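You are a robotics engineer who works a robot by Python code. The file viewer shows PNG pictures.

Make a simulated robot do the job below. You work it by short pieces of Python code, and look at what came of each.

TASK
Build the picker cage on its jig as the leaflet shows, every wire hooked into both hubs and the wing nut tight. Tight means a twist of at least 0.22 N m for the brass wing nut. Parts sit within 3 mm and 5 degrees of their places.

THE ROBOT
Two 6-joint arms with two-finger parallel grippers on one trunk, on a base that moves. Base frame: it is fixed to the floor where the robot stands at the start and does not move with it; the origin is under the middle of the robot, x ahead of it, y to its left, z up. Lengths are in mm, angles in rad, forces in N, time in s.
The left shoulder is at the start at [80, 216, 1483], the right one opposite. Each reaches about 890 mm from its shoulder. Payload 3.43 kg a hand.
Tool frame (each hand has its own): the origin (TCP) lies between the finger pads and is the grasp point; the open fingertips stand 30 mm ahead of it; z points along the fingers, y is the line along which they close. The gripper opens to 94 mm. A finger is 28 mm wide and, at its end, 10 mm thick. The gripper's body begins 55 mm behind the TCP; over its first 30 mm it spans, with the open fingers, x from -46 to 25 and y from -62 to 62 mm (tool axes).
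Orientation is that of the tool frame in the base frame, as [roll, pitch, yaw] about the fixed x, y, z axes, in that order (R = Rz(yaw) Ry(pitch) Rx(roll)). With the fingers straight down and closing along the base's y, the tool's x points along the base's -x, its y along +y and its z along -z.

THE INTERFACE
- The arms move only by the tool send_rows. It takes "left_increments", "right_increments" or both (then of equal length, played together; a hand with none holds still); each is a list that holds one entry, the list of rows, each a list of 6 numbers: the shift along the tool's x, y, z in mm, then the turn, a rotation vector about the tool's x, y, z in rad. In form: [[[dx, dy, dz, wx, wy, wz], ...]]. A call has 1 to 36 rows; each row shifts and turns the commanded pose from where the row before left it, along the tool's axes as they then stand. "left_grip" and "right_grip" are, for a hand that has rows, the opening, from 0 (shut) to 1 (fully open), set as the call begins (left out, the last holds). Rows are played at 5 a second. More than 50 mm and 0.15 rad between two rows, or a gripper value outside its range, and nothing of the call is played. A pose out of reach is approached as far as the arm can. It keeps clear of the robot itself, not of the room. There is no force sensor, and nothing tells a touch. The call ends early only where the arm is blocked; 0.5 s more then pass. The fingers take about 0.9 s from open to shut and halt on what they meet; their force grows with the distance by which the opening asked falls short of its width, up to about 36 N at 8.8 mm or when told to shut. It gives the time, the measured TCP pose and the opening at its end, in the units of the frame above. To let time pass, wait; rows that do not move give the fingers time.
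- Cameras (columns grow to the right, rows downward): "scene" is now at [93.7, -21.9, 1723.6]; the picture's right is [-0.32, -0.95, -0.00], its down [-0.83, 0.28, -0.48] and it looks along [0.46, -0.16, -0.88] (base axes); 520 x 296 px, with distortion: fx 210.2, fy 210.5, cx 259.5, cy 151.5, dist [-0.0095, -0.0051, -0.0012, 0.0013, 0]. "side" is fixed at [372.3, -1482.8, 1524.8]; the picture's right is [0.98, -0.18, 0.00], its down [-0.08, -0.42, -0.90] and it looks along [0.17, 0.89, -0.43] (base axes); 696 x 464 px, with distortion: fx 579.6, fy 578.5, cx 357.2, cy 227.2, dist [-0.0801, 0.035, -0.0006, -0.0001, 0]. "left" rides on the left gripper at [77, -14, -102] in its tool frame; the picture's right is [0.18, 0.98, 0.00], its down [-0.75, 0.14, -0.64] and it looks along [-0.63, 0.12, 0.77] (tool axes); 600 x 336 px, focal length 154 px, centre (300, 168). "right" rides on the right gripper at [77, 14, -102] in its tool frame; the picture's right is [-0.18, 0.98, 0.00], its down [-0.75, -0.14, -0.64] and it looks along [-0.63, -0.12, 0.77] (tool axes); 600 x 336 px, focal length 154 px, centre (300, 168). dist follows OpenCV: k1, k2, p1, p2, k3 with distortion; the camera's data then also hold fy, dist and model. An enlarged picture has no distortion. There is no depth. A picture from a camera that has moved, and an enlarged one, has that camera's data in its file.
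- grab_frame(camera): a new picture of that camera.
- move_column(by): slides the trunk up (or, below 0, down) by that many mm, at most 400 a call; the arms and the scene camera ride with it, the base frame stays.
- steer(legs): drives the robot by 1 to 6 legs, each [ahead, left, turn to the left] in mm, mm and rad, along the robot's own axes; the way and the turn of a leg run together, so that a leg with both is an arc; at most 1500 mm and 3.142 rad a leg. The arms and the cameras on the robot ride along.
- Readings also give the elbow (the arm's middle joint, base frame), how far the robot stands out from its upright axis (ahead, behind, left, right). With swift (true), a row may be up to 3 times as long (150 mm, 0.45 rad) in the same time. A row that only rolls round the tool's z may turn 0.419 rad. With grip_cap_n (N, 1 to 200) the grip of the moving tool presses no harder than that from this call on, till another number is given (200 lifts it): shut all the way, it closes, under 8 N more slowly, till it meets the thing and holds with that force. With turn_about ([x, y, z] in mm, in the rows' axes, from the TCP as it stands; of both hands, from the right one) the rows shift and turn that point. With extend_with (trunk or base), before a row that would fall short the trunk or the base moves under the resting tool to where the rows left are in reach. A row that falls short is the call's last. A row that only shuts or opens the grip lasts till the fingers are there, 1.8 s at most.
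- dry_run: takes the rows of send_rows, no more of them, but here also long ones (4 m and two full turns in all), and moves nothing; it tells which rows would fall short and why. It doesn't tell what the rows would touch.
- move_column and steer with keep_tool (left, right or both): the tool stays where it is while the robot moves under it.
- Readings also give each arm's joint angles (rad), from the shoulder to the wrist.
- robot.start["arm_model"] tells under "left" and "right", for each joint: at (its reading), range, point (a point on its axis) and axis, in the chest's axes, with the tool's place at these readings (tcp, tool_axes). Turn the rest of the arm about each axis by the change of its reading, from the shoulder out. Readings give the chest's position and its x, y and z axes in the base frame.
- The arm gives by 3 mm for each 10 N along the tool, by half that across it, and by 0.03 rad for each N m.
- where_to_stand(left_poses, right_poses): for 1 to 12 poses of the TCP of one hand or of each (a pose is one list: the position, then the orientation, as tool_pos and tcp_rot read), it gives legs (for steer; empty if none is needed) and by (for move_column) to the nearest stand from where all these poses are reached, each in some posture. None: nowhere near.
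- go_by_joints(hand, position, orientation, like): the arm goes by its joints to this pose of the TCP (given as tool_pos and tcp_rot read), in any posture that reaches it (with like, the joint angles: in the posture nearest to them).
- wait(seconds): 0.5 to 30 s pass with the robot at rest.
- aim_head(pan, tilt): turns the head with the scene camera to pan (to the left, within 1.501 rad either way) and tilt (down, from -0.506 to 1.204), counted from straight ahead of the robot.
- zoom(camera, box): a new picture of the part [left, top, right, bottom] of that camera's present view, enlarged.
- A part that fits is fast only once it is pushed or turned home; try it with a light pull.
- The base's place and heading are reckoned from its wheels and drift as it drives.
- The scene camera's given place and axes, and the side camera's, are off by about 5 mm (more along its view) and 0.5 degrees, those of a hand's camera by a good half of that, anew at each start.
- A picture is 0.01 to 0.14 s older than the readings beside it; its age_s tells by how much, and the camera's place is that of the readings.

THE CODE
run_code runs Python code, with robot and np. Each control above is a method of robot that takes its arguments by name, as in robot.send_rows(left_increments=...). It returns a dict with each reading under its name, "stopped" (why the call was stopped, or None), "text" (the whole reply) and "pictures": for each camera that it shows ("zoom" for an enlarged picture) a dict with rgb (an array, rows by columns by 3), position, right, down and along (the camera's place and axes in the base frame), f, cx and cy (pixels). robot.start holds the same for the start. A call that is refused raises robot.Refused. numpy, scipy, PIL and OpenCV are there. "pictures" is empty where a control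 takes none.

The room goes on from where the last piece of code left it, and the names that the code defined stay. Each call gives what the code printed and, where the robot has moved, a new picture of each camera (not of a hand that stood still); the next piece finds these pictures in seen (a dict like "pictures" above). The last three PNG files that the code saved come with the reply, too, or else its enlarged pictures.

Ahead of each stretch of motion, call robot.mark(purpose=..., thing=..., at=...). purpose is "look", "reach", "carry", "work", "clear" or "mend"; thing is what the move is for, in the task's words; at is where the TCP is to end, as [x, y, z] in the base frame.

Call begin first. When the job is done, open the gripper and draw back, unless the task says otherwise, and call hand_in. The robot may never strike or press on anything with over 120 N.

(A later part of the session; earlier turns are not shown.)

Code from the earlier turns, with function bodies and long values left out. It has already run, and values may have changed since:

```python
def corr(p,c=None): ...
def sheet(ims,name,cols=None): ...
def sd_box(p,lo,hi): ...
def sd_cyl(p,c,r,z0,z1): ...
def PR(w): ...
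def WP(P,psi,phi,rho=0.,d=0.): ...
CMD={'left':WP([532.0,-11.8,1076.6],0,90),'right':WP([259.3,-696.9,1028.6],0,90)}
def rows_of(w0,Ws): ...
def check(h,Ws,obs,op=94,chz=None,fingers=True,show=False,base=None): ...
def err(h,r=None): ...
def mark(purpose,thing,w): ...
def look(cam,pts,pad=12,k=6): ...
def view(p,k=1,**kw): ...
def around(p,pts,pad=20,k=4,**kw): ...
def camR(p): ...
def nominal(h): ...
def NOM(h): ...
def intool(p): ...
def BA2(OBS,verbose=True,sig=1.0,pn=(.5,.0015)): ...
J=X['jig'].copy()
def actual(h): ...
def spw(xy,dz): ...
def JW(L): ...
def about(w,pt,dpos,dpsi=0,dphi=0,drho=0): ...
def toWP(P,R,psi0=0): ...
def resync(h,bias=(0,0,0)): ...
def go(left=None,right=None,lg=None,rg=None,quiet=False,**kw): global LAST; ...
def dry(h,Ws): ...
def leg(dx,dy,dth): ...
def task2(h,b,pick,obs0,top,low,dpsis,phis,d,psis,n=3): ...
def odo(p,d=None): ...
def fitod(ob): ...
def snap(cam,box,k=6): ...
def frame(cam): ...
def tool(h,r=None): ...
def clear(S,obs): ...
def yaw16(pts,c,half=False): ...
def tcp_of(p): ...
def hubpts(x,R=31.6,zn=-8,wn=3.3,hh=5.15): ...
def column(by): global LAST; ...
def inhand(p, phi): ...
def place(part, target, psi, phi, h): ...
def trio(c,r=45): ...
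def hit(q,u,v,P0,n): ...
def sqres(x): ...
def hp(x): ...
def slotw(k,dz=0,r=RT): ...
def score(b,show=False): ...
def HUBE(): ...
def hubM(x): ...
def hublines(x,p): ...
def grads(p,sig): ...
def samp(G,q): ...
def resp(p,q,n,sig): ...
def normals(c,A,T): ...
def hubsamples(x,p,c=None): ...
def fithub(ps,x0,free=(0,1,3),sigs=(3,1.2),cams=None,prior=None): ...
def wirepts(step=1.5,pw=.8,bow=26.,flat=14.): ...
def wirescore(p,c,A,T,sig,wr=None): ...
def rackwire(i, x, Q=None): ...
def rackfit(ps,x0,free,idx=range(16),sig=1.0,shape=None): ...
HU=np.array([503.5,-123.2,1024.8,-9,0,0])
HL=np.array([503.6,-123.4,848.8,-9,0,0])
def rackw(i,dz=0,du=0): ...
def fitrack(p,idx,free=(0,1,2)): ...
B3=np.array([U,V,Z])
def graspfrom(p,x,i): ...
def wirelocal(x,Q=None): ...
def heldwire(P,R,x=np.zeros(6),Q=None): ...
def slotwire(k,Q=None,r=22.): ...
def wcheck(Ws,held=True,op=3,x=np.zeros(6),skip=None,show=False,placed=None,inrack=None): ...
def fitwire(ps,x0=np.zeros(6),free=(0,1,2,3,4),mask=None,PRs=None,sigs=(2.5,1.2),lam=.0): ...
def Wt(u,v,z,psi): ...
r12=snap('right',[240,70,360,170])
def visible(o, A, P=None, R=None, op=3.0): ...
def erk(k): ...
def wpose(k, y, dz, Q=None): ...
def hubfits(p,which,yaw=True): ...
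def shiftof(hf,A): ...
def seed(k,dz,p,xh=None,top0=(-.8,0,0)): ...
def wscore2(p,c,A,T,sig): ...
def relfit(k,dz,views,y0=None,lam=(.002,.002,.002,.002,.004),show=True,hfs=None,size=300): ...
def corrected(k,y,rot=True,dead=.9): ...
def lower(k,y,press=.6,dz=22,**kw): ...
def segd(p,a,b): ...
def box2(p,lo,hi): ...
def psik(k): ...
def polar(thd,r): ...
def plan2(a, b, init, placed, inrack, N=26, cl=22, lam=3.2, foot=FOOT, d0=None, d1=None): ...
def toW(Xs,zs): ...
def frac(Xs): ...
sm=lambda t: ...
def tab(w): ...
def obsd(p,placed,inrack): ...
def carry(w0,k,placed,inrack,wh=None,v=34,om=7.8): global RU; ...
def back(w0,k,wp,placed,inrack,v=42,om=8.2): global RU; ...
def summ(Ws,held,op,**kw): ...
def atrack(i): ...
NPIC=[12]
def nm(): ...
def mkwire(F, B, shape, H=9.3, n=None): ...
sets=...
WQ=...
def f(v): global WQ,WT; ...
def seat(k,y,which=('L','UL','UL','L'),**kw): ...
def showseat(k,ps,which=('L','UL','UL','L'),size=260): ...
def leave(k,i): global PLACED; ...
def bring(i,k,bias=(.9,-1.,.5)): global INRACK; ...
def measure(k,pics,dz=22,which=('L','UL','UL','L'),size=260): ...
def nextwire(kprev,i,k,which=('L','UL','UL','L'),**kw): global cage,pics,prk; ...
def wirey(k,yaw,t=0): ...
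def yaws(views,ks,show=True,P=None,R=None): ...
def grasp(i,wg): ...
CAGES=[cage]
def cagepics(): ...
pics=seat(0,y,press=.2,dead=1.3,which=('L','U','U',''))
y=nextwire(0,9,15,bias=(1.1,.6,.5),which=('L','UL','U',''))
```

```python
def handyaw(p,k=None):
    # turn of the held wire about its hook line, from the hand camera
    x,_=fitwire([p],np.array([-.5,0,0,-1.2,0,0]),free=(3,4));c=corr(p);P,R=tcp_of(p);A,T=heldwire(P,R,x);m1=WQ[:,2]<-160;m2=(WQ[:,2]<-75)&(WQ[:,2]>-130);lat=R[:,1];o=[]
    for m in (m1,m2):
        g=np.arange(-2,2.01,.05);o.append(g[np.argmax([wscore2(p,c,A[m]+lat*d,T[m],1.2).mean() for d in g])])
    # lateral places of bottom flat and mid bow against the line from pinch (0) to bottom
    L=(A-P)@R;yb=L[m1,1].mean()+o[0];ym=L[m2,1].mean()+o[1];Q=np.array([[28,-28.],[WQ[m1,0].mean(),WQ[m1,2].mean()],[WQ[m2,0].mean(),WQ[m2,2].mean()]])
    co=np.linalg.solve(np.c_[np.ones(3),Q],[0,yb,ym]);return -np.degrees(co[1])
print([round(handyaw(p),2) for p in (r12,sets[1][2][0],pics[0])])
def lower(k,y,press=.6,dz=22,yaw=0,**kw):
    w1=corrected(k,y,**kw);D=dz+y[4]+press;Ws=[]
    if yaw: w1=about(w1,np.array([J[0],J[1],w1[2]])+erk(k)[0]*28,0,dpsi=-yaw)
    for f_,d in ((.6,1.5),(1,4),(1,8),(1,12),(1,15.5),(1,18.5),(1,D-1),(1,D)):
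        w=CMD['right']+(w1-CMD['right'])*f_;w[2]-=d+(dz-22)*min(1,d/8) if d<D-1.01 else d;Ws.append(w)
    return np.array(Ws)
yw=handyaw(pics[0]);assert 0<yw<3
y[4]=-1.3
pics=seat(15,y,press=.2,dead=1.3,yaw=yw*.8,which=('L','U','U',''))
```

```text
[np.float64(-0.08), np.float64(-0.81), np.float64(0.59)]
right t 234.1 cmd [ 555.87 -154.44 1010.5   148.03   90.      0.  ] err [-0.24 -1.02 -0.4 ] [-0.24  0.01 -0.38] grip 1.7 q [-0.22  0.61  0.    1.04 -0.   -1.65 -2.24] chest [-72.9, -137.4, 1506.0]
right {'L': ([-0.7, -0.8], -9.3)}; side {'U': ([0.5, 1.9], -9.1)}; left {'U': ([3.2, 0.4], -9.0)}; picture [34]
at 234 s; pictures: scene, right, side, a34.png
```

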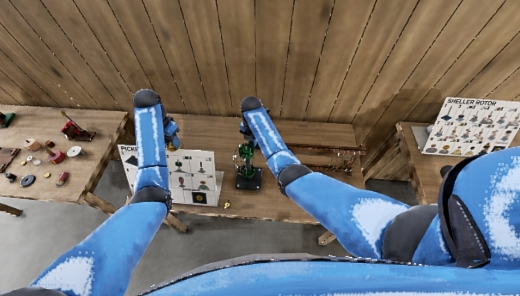

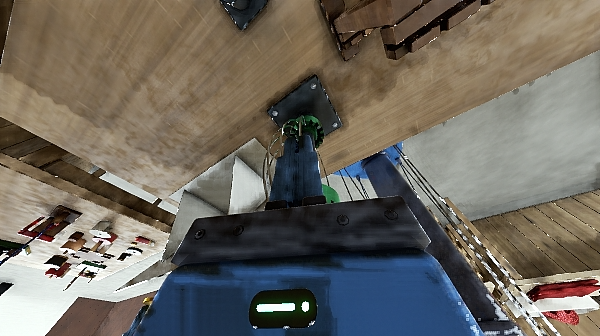

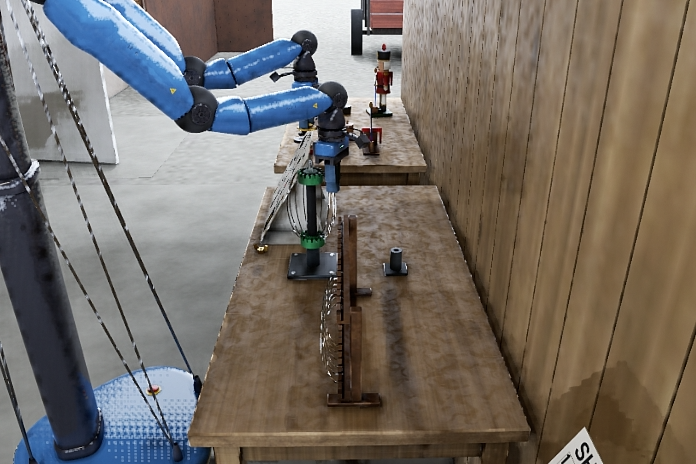

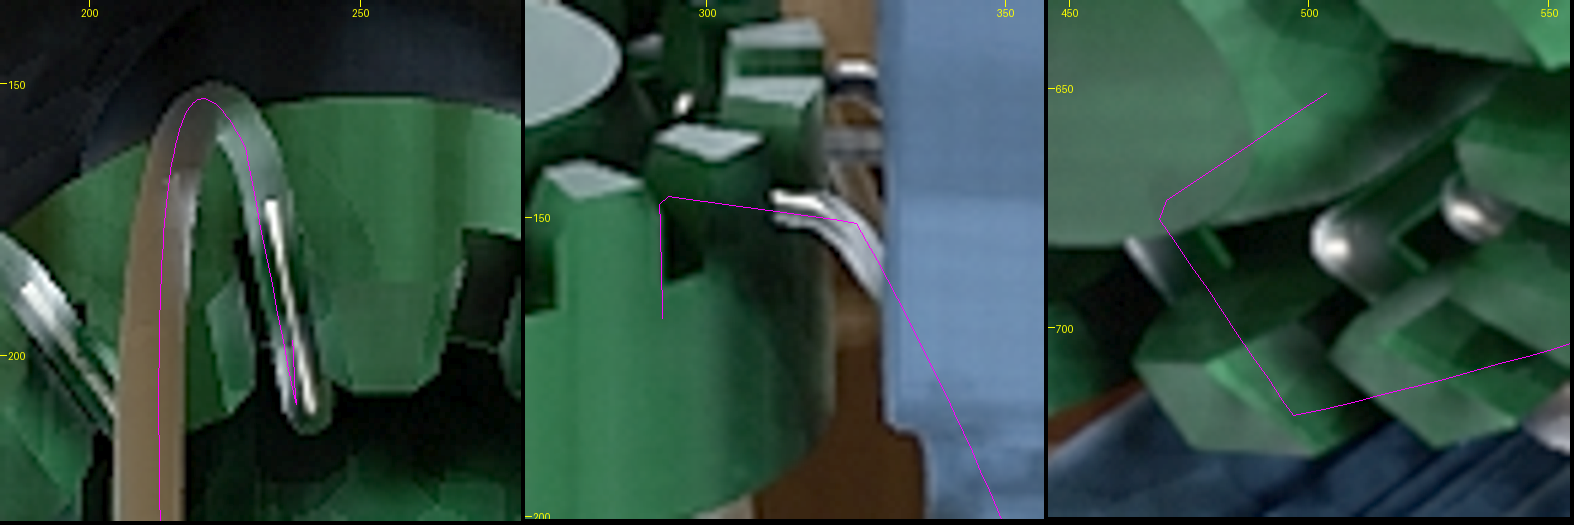

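```python
y=nextwire(15,10,14,bias=(.9,.6,.8),which=('L','UL','U',''));CAGES.append(cage);print('yaw',handyaw(pics[0]))
```

```text
23 rows [3.4, 18.3, 23.2, 29.0, 36.6, 43.7, 38.6, 39.7, 44.4, 48.3, 48.7, 47.9, 46.7, 45.3, 43.7, 42.0, 40.1, 37.9, 35.0, 30.8, 23.5, 14.0, 5.3]
right 23 rows; clearance 46 to sp1 at row 0; joint margin 0.14 at row 12; max dq 0.13 end q [ 0.48  0.37  0.    1.34 -0.   -1.71 -0.2 ]
right t 240.0 cmd [ 483.7  -510.86  983.2    -9.1    90.      0.  ] err [-2.22  0.85  0.  ] [-0.06  0.18 -0.37] grip 8.7 q [ 0.48  0.36  0.    1.36 -0.   -1.72 -0.2 ] chest [-72.6, -137.3, 1506.0]
rack fit [ 1.37 -0.72  0.  ] 0.34 own [ 1.61 -0.79  0.  ] 0.31 grasp vs model (u,v,z) [ 3.09 -1.24  0.85]
grip 1.5 t 241.8
25 rows [-11.4, -3.4, 1.0, 3.4, 15.6, 19.2, 24.6, 30.2, 35.8, 39.9, 40.5, 41.5, 42.9, 44.6, 46.4, 48.1, 47.5, 43.3, 37.6, 36.3, 28.9, 22.7, 14.7, 5.3, 5.1]
right 25 rows; clearance 47 to rack at row 0; joint margin 0.15 at row 15; max dq 0.12 end q [-0.2   0.54  0.    1.22 -0.   -1.76 -1.88]
right t 247.3 cmd [ 539.95 -171.69 1031.7   126.     90.      0.  ] err [-1.1  -0.19  0.3 ] [-0.11 -0.04 -0.35] grip 1.5 q [-0.2   0.53  0.    1.23 -0.   -1.76 -1.88] chest [-72.6, -137.3, 1506.0]
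in hand [-0.5   0.    0.   -1.66  0.53  0.  ] 0.38 bottom [-2.14 -0.64  1.91] top by cam pose [3.14 2.19 1.84] top by cmd [1.87 1.35 1.6 ] hub [1.4 0.5 0. ] -9.5
right {'L': ([1.4, 0.5], -9.5, 0.3)} 16
side {'U': ([-0.2, 2.1], -8.8, 0.34), 'L': ([-0.0, 0.6], -9.0, 0.36)} 46
left {'U': ([2.7, 0.6], -9.2, 0.28)} 31
top r,t [-1.75  0.2 ] bottom r,t [-1.96 -0.54] z -0.02 [0.3  0.45 0.35]
picture [35]
yaw 0.5045856300072906
at 247 s; pictures: scene, right, side, a35.png
```

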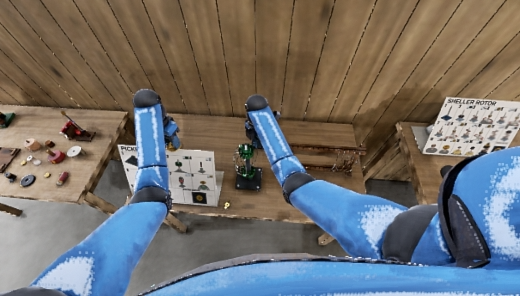

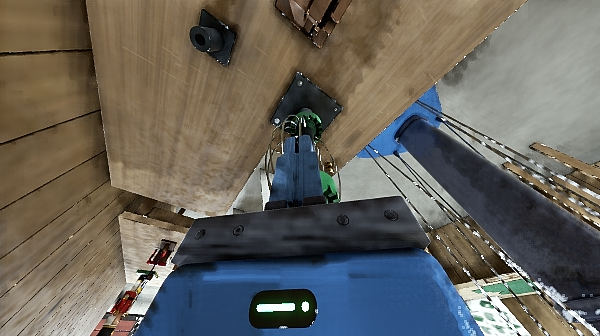

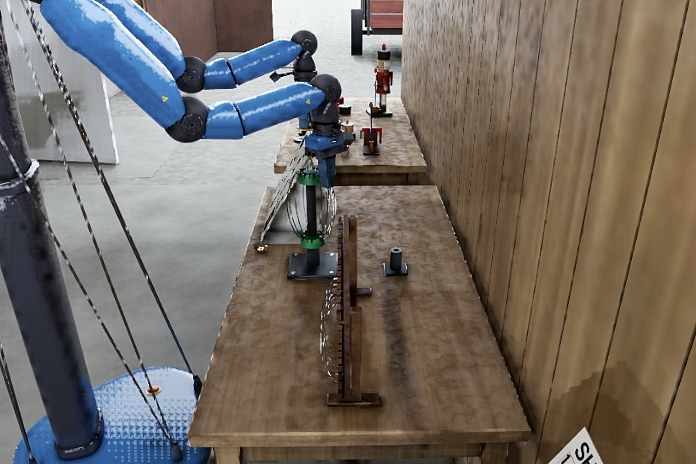

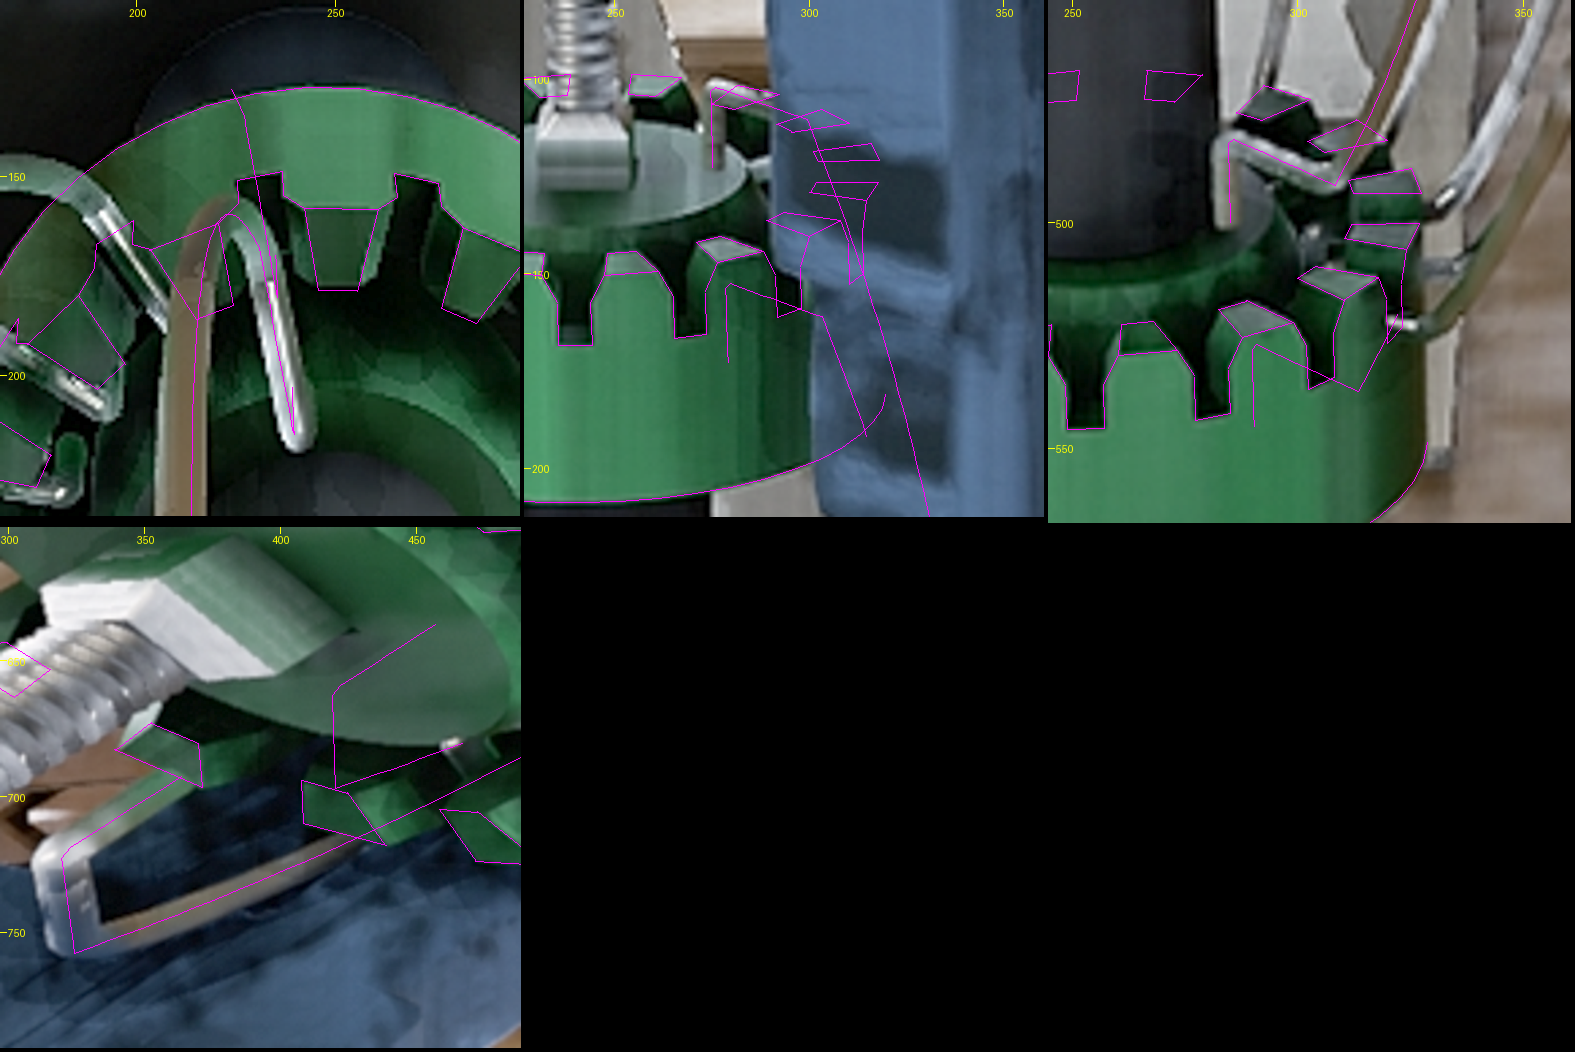

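```python
pics=seat(14,y,press=0,dead=1.3,which=('L','UL','',''))
```

```text
right t 249.0 cmd [ 541.18 -173.09 1009.72  126.     90.      0.  ] err [-0.33  0.   -0.02] [-0.11 -0.04 -0.35] grip 1.5 q [-0.2   0.53  0.    1.16 -0.   -1.7  -1.88] chest [-72.8, -137.4, 1506.0]
right {'L': ([1.6, -0.7], -9.4)}; side {'U': ([-0.2, 2.0], -8.8), 'L': ([-0.0, 0.5], -9.0)}; picture [36]
at 249 s; pictures: scene, right, side, a36.png
```

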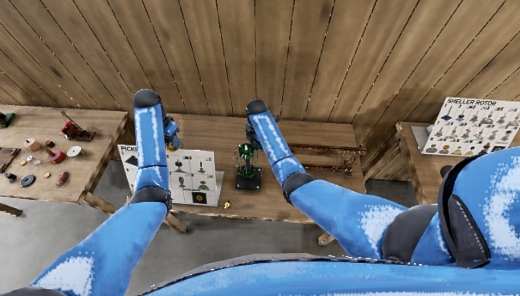

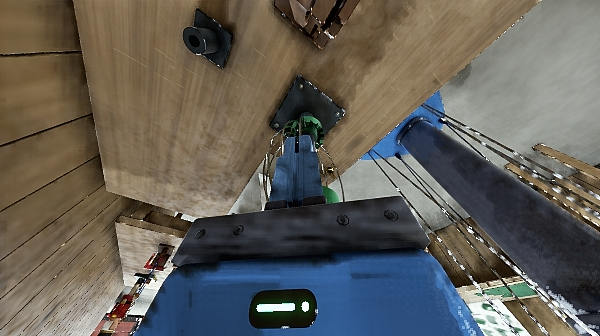

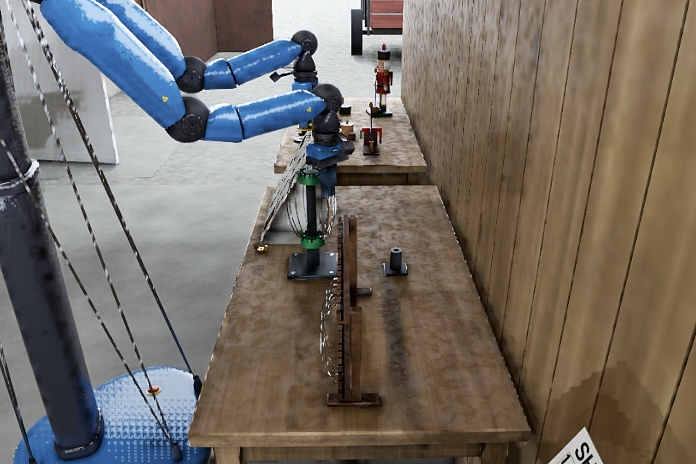

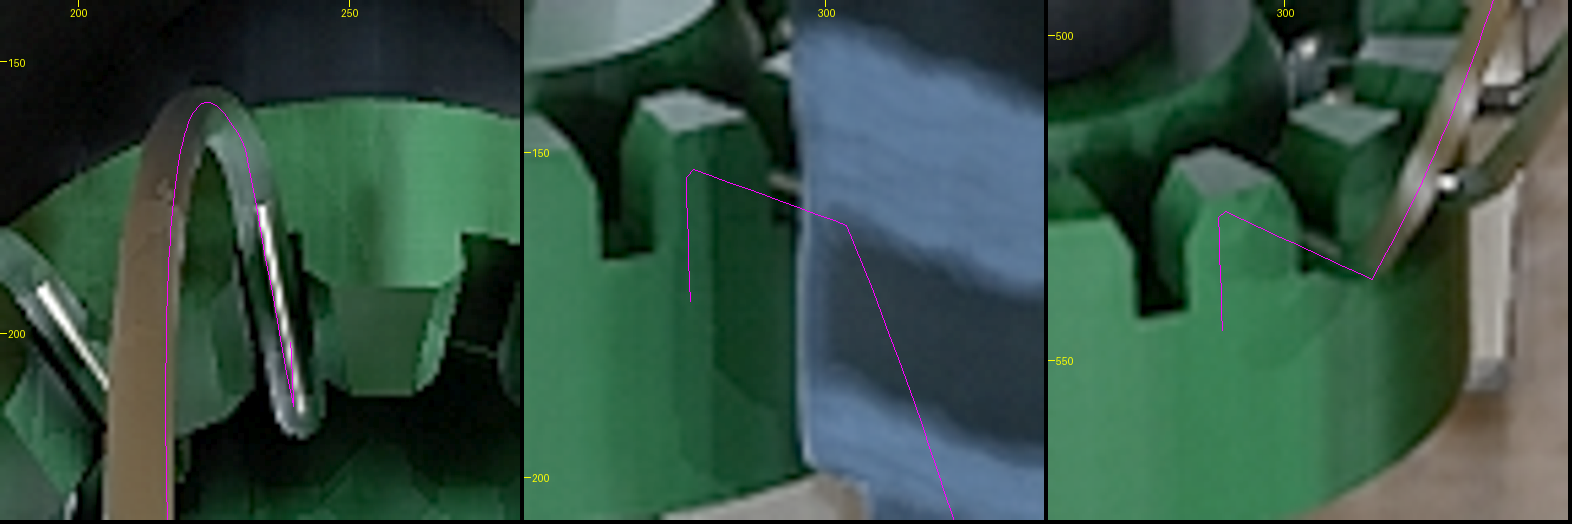

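```python
def grasp(i,wg):
    d=B3@(wg[:3]-rackw(i)[:3]);d=np.array([.5+np.clip(.8*(d[0]-1.8),-1,1.3),.6*d[1]+.4*(-.6),0]);w=rackw(i);w[:3]+=d@B3
    w0=CMD['right'];Ws=[]
    for f_,g_ in ((.6,.12),(1,.38),(1,.66),(1,.89),(1,1)):
        q=w0+(w-w0)*f_;q[2]=w0[2]+(w[2]-w0[2])*g_;Ws.append(q)
    mark('reach','wire',w);go(right=Ws,quiet=True);r=go(right=[w],rg=0,quiet=True);print('grip',r['right_grip_width'],'t',r['time'])
    if not .7<r['right_grip_width']<3.2: raise RuntimeError('no wire?')
y=nextwire(14,11,13,bias=(1.1,0,.8),which=('L','L','UL',''));CAGES.append(cage);print('yaw',handyaw(pics[0]))
```

```text
21 rows [3.8, 19.2, 24.5, 33.2, 38.8, 40.0, 44.3, 46.9, 46.7, 46.0, 45.0, 43.8, 42.6, 41.2, 39.7, 37.8, 35.3, 31.4, 23.6, 13.7, 5.3]
right 21 rows; clearance 46 to sp1 at row 0; joint margin 0.14 at row 10; max dq 0.12 end q [ 0.53  0.38  0.    1.31 -0.   -1.7  -0.25]
right t 254.4 cmd [ 480.07 -533.61  983.2    -9.1    90.      0.  ] err [-2.2  -1.59  0.5 ] [ 0.14  0.27 -0.65] grip 8.6 q [ 0.53  0.38  0.    1.33  0.   -1.71 -0.24] chest [-72.3, -137.5, 1506.0]
rack fit [ 1.35 -0.39  0.  ] 0.34 own [ 1.78 -0.56  0.  ] 0.28 grasp vs model (u,v,z) [2.19 1.07 1.37]
grip 1.5 t 256.4
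22 rows [-11.4, -3.4, 1.1, 3.6, 15.8, 20.1, 26.1, 32.0, 36.7, 38.6, 38.6, 39.3, 40.7, 42.5, 44.5, 43.3, 40.2, 36.6, 28.8, 14.8, 5.3, 5.2]
right 22 rows; clearance 47 to rack at row 0; joint margin 0.15 at row 15; max dq 0.10 end q [-0.19  0.47  0.    1.34 -0.   -1.81 -1.5 ]
right t 261.3 cmd [ 518.71 -182.17 1031.7   103.5    90.      0.  ] err [-0.41  0.39  0.8 ] [-0.33  0.13 -0.26] grip 1.5 q [-0.19  0.46  0.    1.35 -0.01 -1.81 -1.49] chest [-72.6, -137.3, 1506.0]
in hand [-0.5   0.    0.   -1.53  0.18  0.  ] 0.38 bottom [-2.06 -0.28  0.13] top by cam pose [2.85 2.11 0.08] top by cmd [2.01 1.16 1.54] hub [ 1.4 -0.5  0. ] -9.1
right {'L': ([1.4, -0.5], -9.1, 0.31)} 16
side {'L': ([0.0, 0.5], -9.0, 0.36)} 36
left {'U': ([3.1, 0.6], -8.9, 0.27), 'L': ([2.7, -0.8], -9.0, 0.25)} 0
top r,t [0.58 1.33] bottom r,t [-1.15 -0.04] z -0.36 [0.25 0.33 0.  ]
picture [37]
yaw 0.06795473860144845
at 261 s; pictures: scene, right, side, a37.png
```

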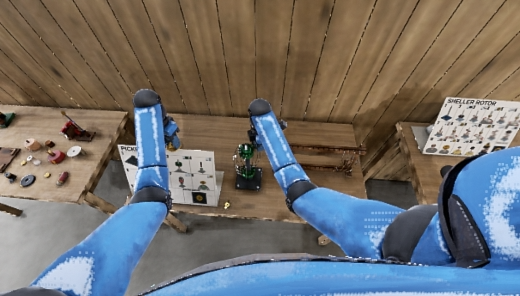

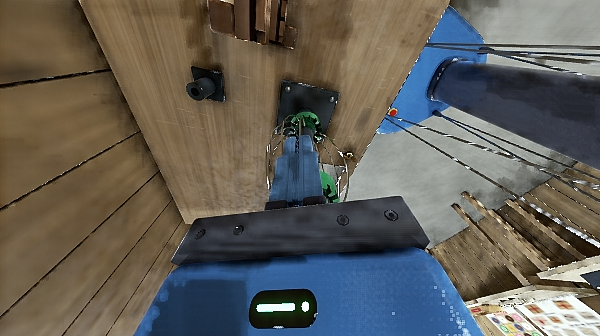

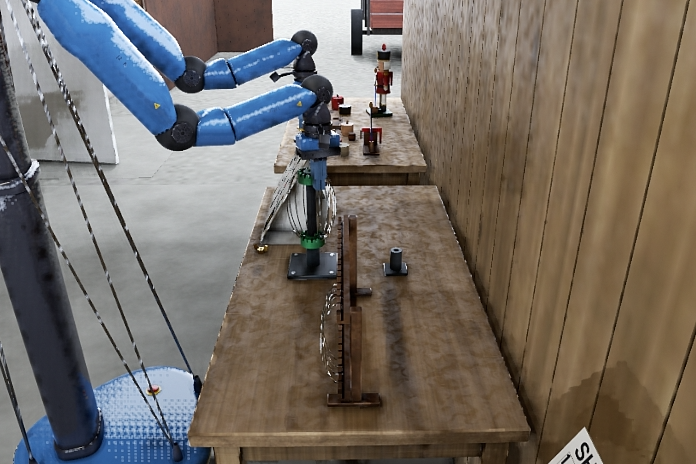

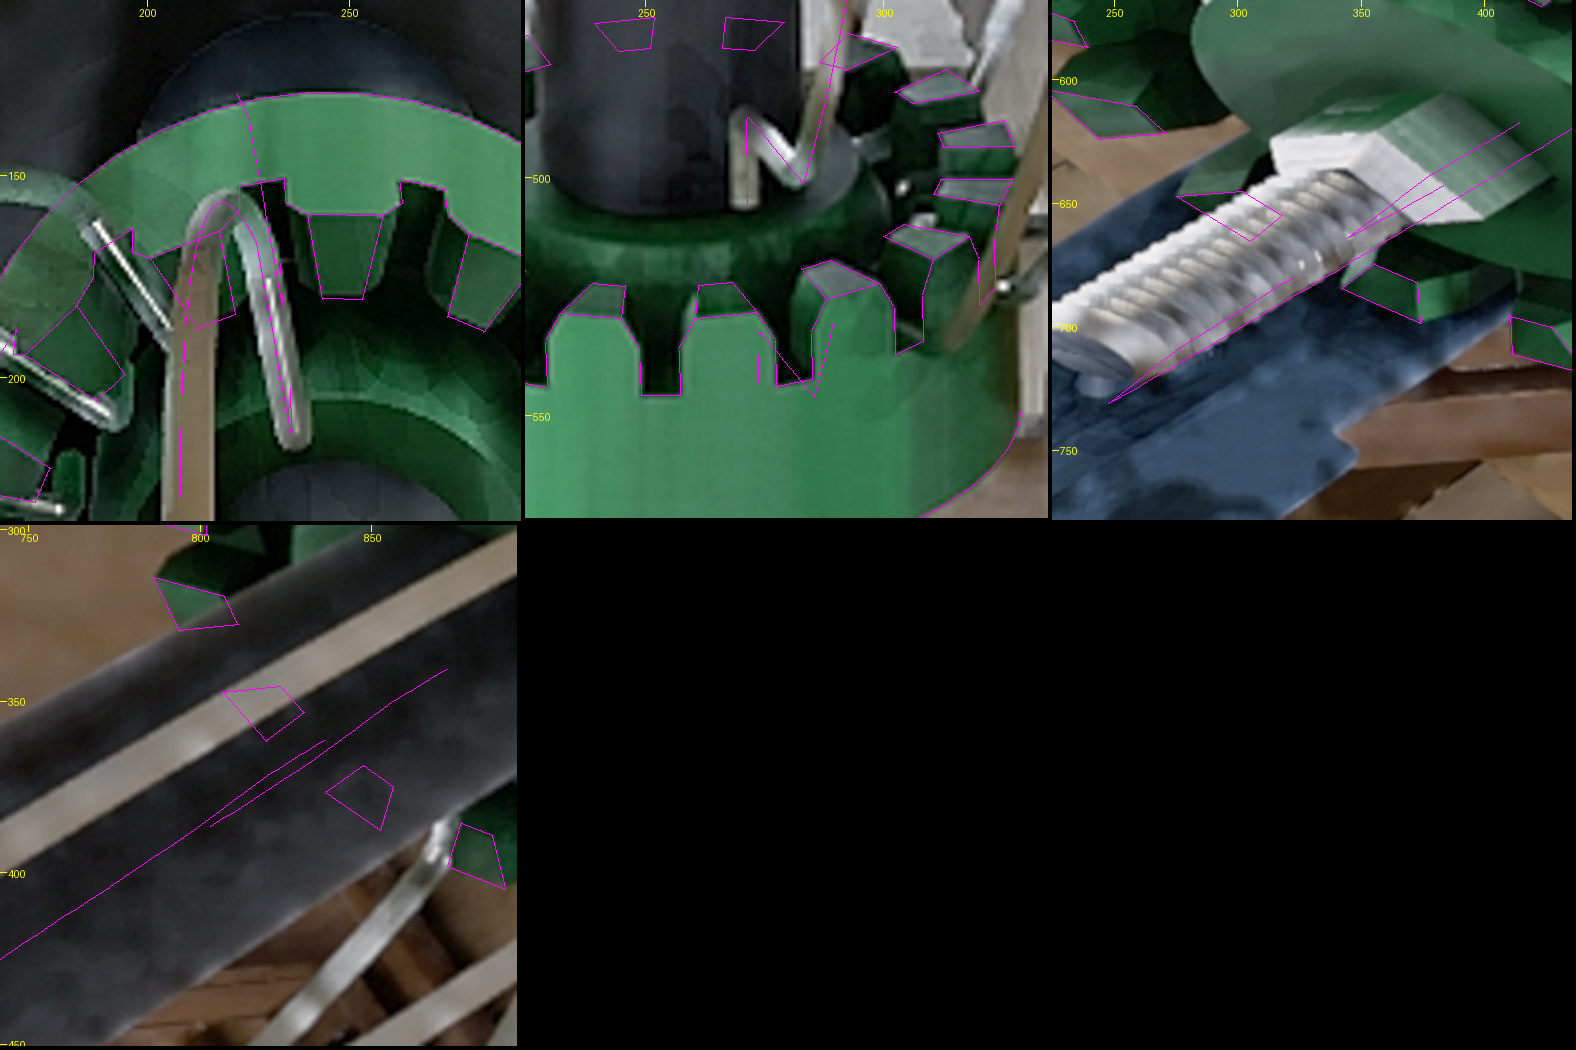

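```python
y,ims,V_=relfit(13,22,[(pics[0],'L'),(pics[1],'L'),(pics[3],'UL')],y0=[-1,.4,-1.3,-.1,-.4],size=260);sheet(ims[2:],nm());print(NPIC)
```

```text
right {'L': ([1.4, -0.5], -9.1, 0.31)} 16
side {'L': ([0.0, 0.5], -9.0, 0.36)} 36
scene {'U': ([1.9, 1.3], -9.4, 0.3), 'L': ([1.3, -0.6], -10.2, 0.3)} 44
top r,t [-0.67  0.66] bottom r,t [-1.75 -0.16] z -0.61 [0.25 0.31 0.33]
[38]
at 261 s; pictures: a38.png
```

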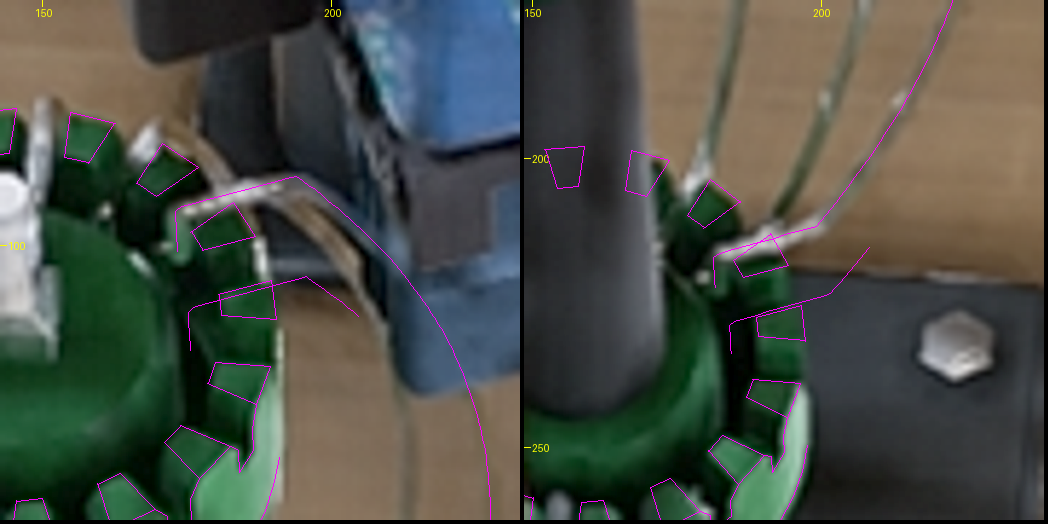

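```python
y=np.array([-.6,.5,-1.5,-.15,-.5])
pics=seat(13,y,press=.2,dead=1.3,which=('L','L','','U'))
```

```text
right t 263.1 cmd [ 518.79 -183.23 1010.    103.5    90.      0.  ] err [-0.49 -0.65 -0.5 ] [-0.3   0.02 -0.26] grip 1.5 q [-0.19  0.46  0.    1.29 -0.   -1.75 -1.49] chest [-72.8, -137.4, 1506.0]
right {'L': ([0.7, -0.5], -9.1)}; side {'L': ([-0.2, 0.1], -8.9)}; scene {'U': ([1.3, -0.2], -10.8)}; picture [39]
at 263 s; pictures: scene, right, side, a39.png
```

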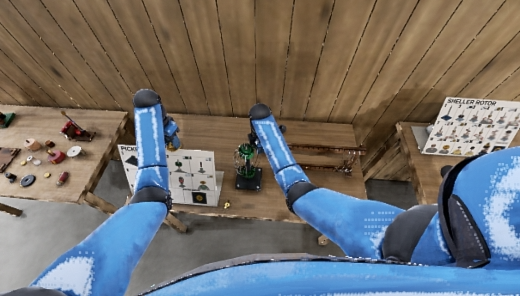

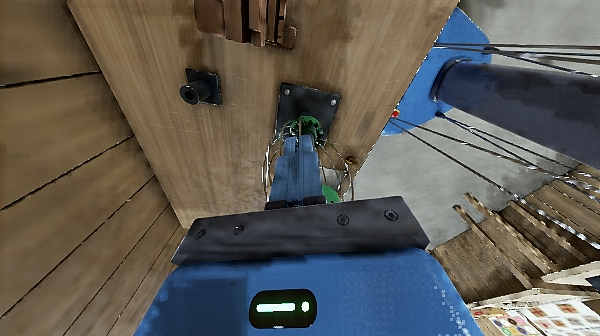

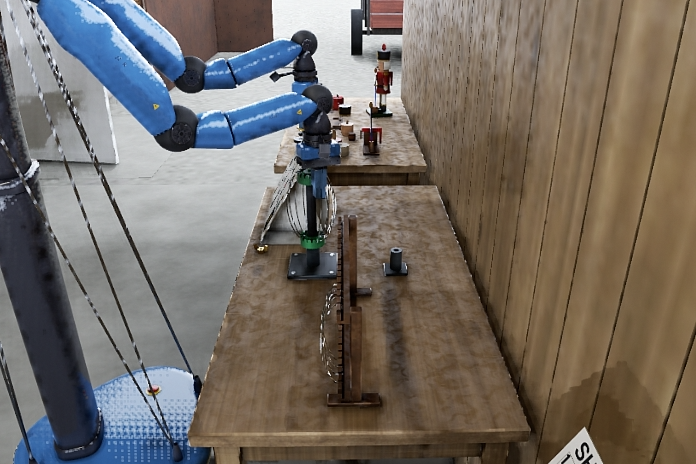

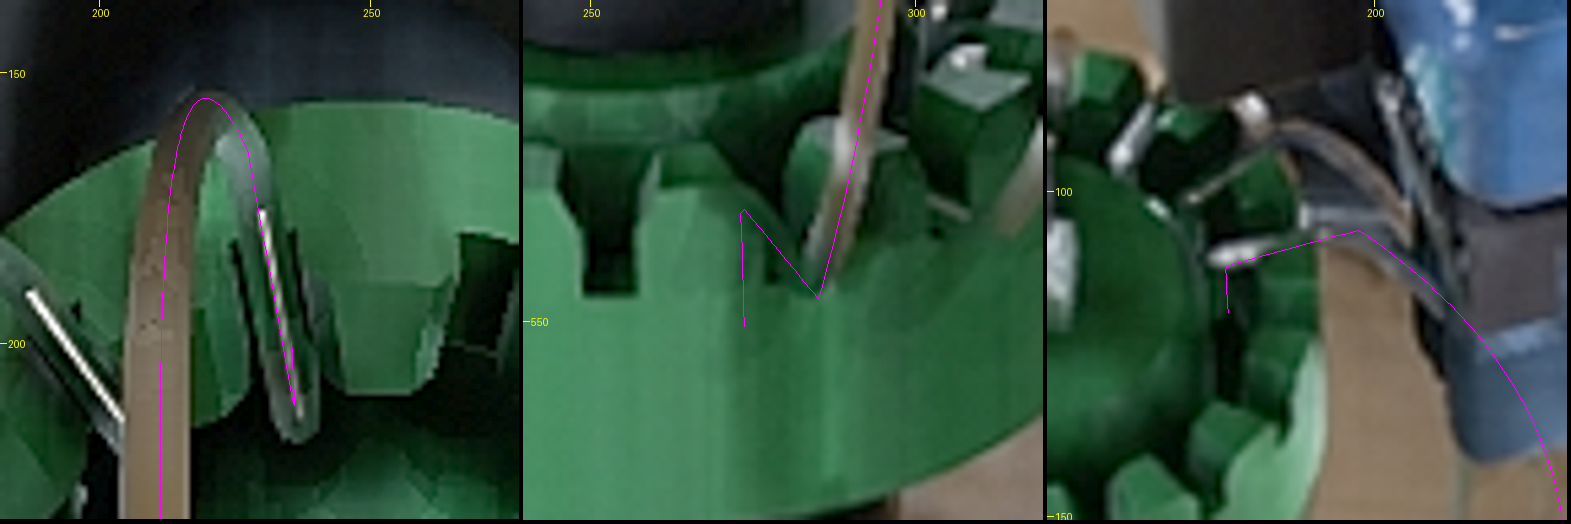

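```python
y=nextwire(13,12,12,bias=(1.,-.6,.8),which=('L','L','U','U'));CAGES.append(cage);print('yaw',handyaw(pics[0]))
```

```text
18 rows [3.7, 22.2, 39.9, 40.8, 43.4, 43.2, 42.6, 41.7, 40.8, 39.9, 38.9, 37.9, 36.7, 34.9, 31.6, 23.9, 13.9, 5.3]
right 18 rows; clearance 46 to sp1 at row 0; joint margin 0.14 at row 7; max dq 0.09 end q [ 0.57  0.4   0.    1.29 -0.   -1.69 -0.29]
right t 268.1 cmd [ 476.43 -556.35  983.2    -9.1    90.      0.  ] err [-2.87 -0.53  0.7 ] [-0.07  0.13 -0.02] grip 8.9 q [ 0.58  0.39  0.    1.31  0.   -1.7  -0.3 ] chest [-72.4, -137.6, 1506.0]
rack fit [1.22 0.06 0.  ] 0.33 own [ 1.53 -0.04  0.  ] 0.27 grasp vs model (u,v,z) [3.63 0.04 1.2 ]
grip 1.2 t 270.2
20 rows [-11.4, -3.4, 0.1, 2.4, 15.5, 20.5, 27.6, 34.8, 40.0, 44.3, 47.9, 51.3, 55.1, 59.0, 62.7, 55.7, 27.7, 14.3, 5.3, 5.3]
right 20 rows; clearance 47 to rack at row 0; joint margin 0.12 at row 14; max dq 0.08 end q [-0.2   0.4   0.    1.45 -0.   -1.85 -1.09]
right t 274.8 cmd [ 495.03 -183.7  1031.7    81.     90.      0.  ] err [ 0.17 -0.38  1.4 ] [ 0.08  0.14 -0.33] grip 1.2 q [-0.2   0.39  0.    1.46  0.   -1.85 -1.08] chest [-72.7, -137.4, 1506.0]
in hand [-0.5   0.    0.   -0.9   0.45  0.  ] 0.37 bottom [-1.37 -0.58  1.53] top by cam pose [1.25 3.06 1.49] top by cmd [1.88 1.3  1.24] hub [2.  0.1 0. ] -9.3
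right {'L': ([2.0, 0.1], -9.3, 0.31)} 16
side {'L': ([-0.1, 0.3], -9.0, 0.35)} 36
left {'U': ([2.7, -0.2], -8.9, 0.28)} 31
scene {'U': ([1.6, 0.2], -10.5, 0.29)} 0
top r,t [0.91 0.81] bottom r,t [-2.35 -0.54] z -1.11 [0.27 0.29 0.3  0.  ]
picture [40]
yaw 0.6610988095838715
at 275 s; pictures: scene, right, side, a40.png
```

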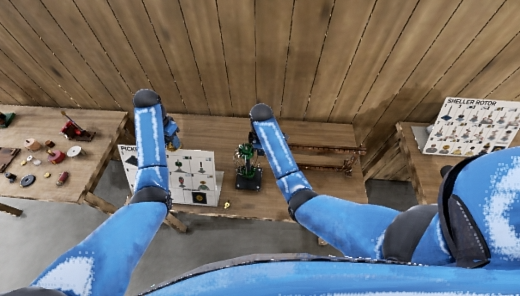

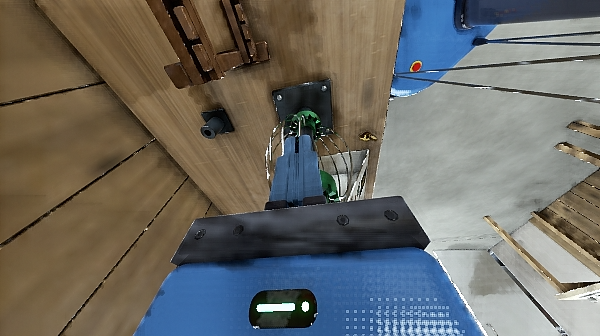

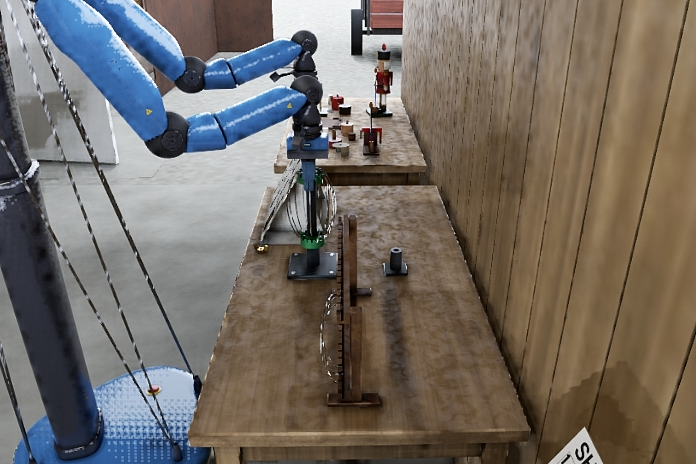

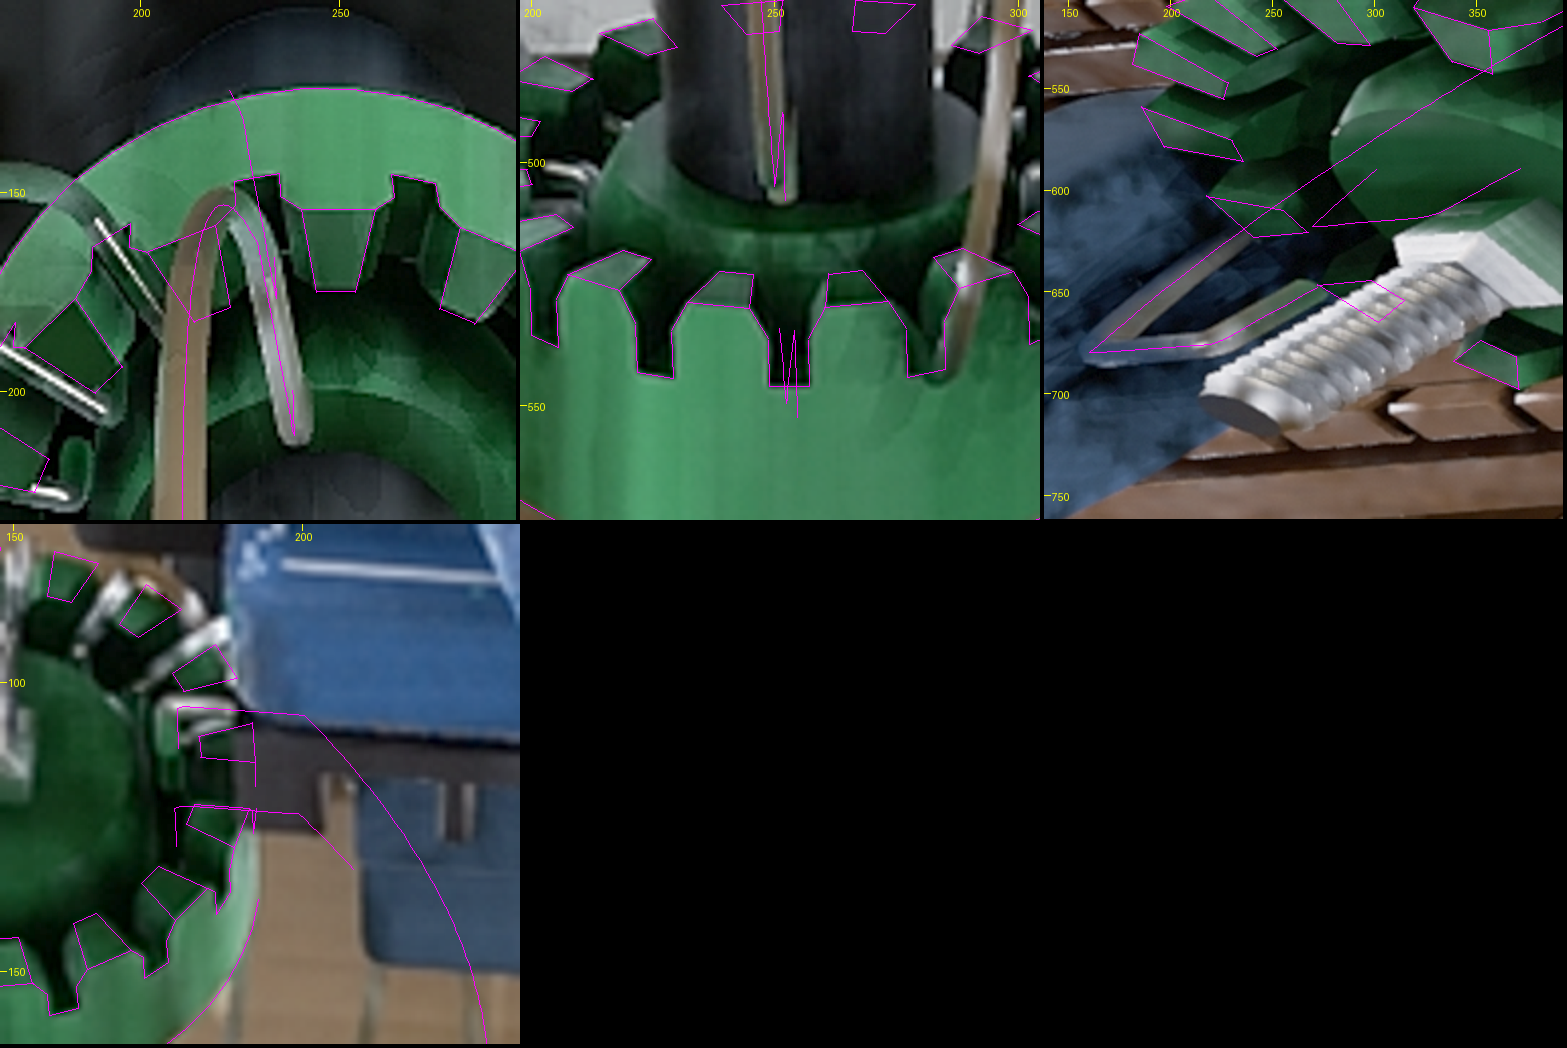

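```python
def visible(o,A,P=None,R=None,op=3.):
    t=np.linspace(0,1,140)[1:]**2;d=o-A;n=np.linalg.norm(d,axis=1)[:,None];S=A[:,None]+(d/n)[:,None]*(np.minimum(n,300)*t+1.5)[:,:,None];S2=S.reshape(-1,3)
    h=(sd_cyl(S2,J,32,HU[2]-26,HU[2]-1)<.5)|(sd_cyl(S2,J,32,HL[2]-26,HL[2]-1)<.5)|(sd_cyl(S2,J,13,820,1000)<.5)|(sd_cyl(S2,J,5,820,1053)<.5)
    if P is not None:
        L=(S2-P)@R
        h|=(sd_box(L,[-14,-op/2-10,4],[14,op/2+10,30])<.7)|(sd_box(L,[-14,-op/2-16.5,-60],[14,op/2+16.5,5])<.7)|(sd_box(L,[-23,-55,-95],[23,55,-55])<.5)
    return ~h.reshape(len(A),-1).any(1)
y,ims,V_=relfit(12,22,[(pics[0],'L'),(pics[1],'L'),(pics[2],'U'),(pics[3],'UL')],y0=[-.8,.8,-1.3,-.5,-.2],size=200,lam=(.01,.01,.005,.005,.01));sheet(ims,nm());print(NPIC)
```

```text
right {'L': ([2.0, 0.1], -9.3, 0.31)} 16
side {'L': ([-0.1, 0.3], -9.0, 0.35)} 36
left {'U': ([2.7, -0.2], -8.9, 0.28)} 31
scene {'U': ([1.6, 0.2], -10.5, 0.29), 'L': ([1.2, -0.6], -10.0, 0.31)} 49
top r,t [-0.3   0.45] bottom r,t [-1.98 -0.59] z -0.68 [0.27 0.28 0.3  0.41]
[41]
at 275 s; pictures: none, as the robot has not moved
```

View /workdir/runs/start0/a41.png

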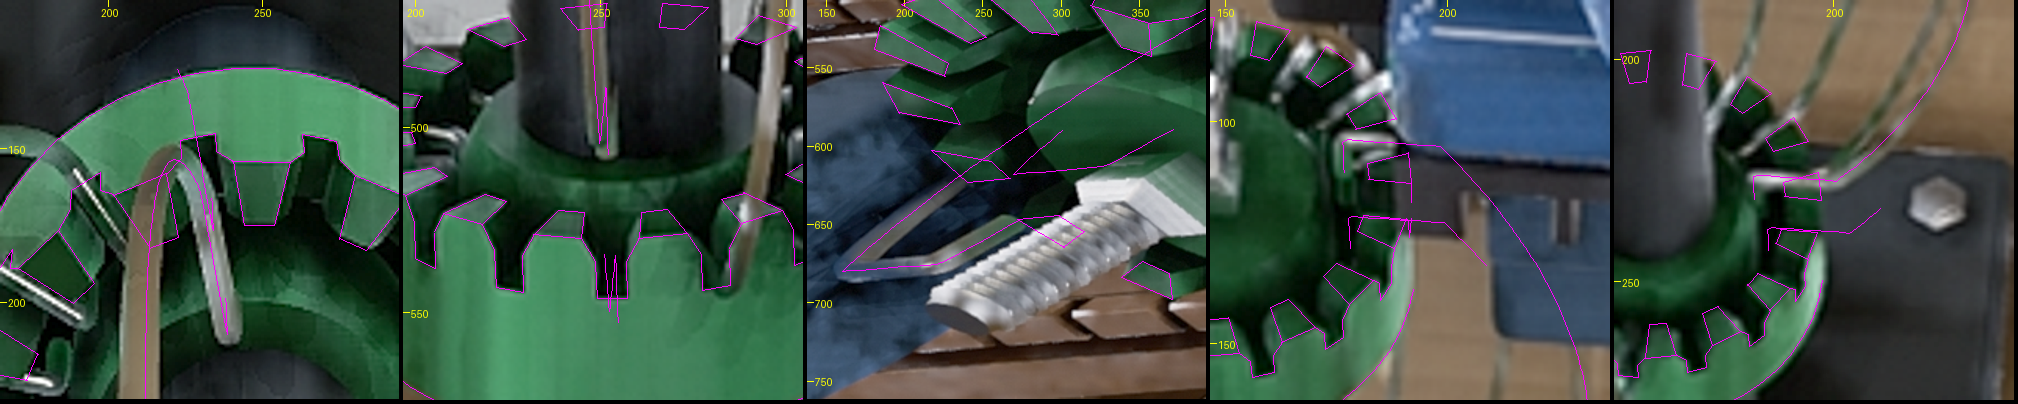

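```python
y=np.array([-.6,.45,-1.7,-.6,-.5])
pics=seat(12,y,press=.2,dead=1.3,which=('L','L','','U'))
```

```text
right t 276.6 cmd [ 494.92 -184.85 1010.     81.     90.      0.  ] err [-1.03 -0.72  0.7 ] [ 0.22 -0.07 -0.5 ] grip 1.2 q [-0.2   0.38  0.    1.41  0.   -1.79 -1.09] chest [-72.8, -137.4, 1506.0]
right {'L': ([0.5, 0.4], -9.2)}; side {'L': ([-0.3, -0.1], -8.9)}; scene {'U': ([1.2, -1.0], -10.8)}; picture [42]
at 277 s; pictures: scene, right, side, a42.png
```

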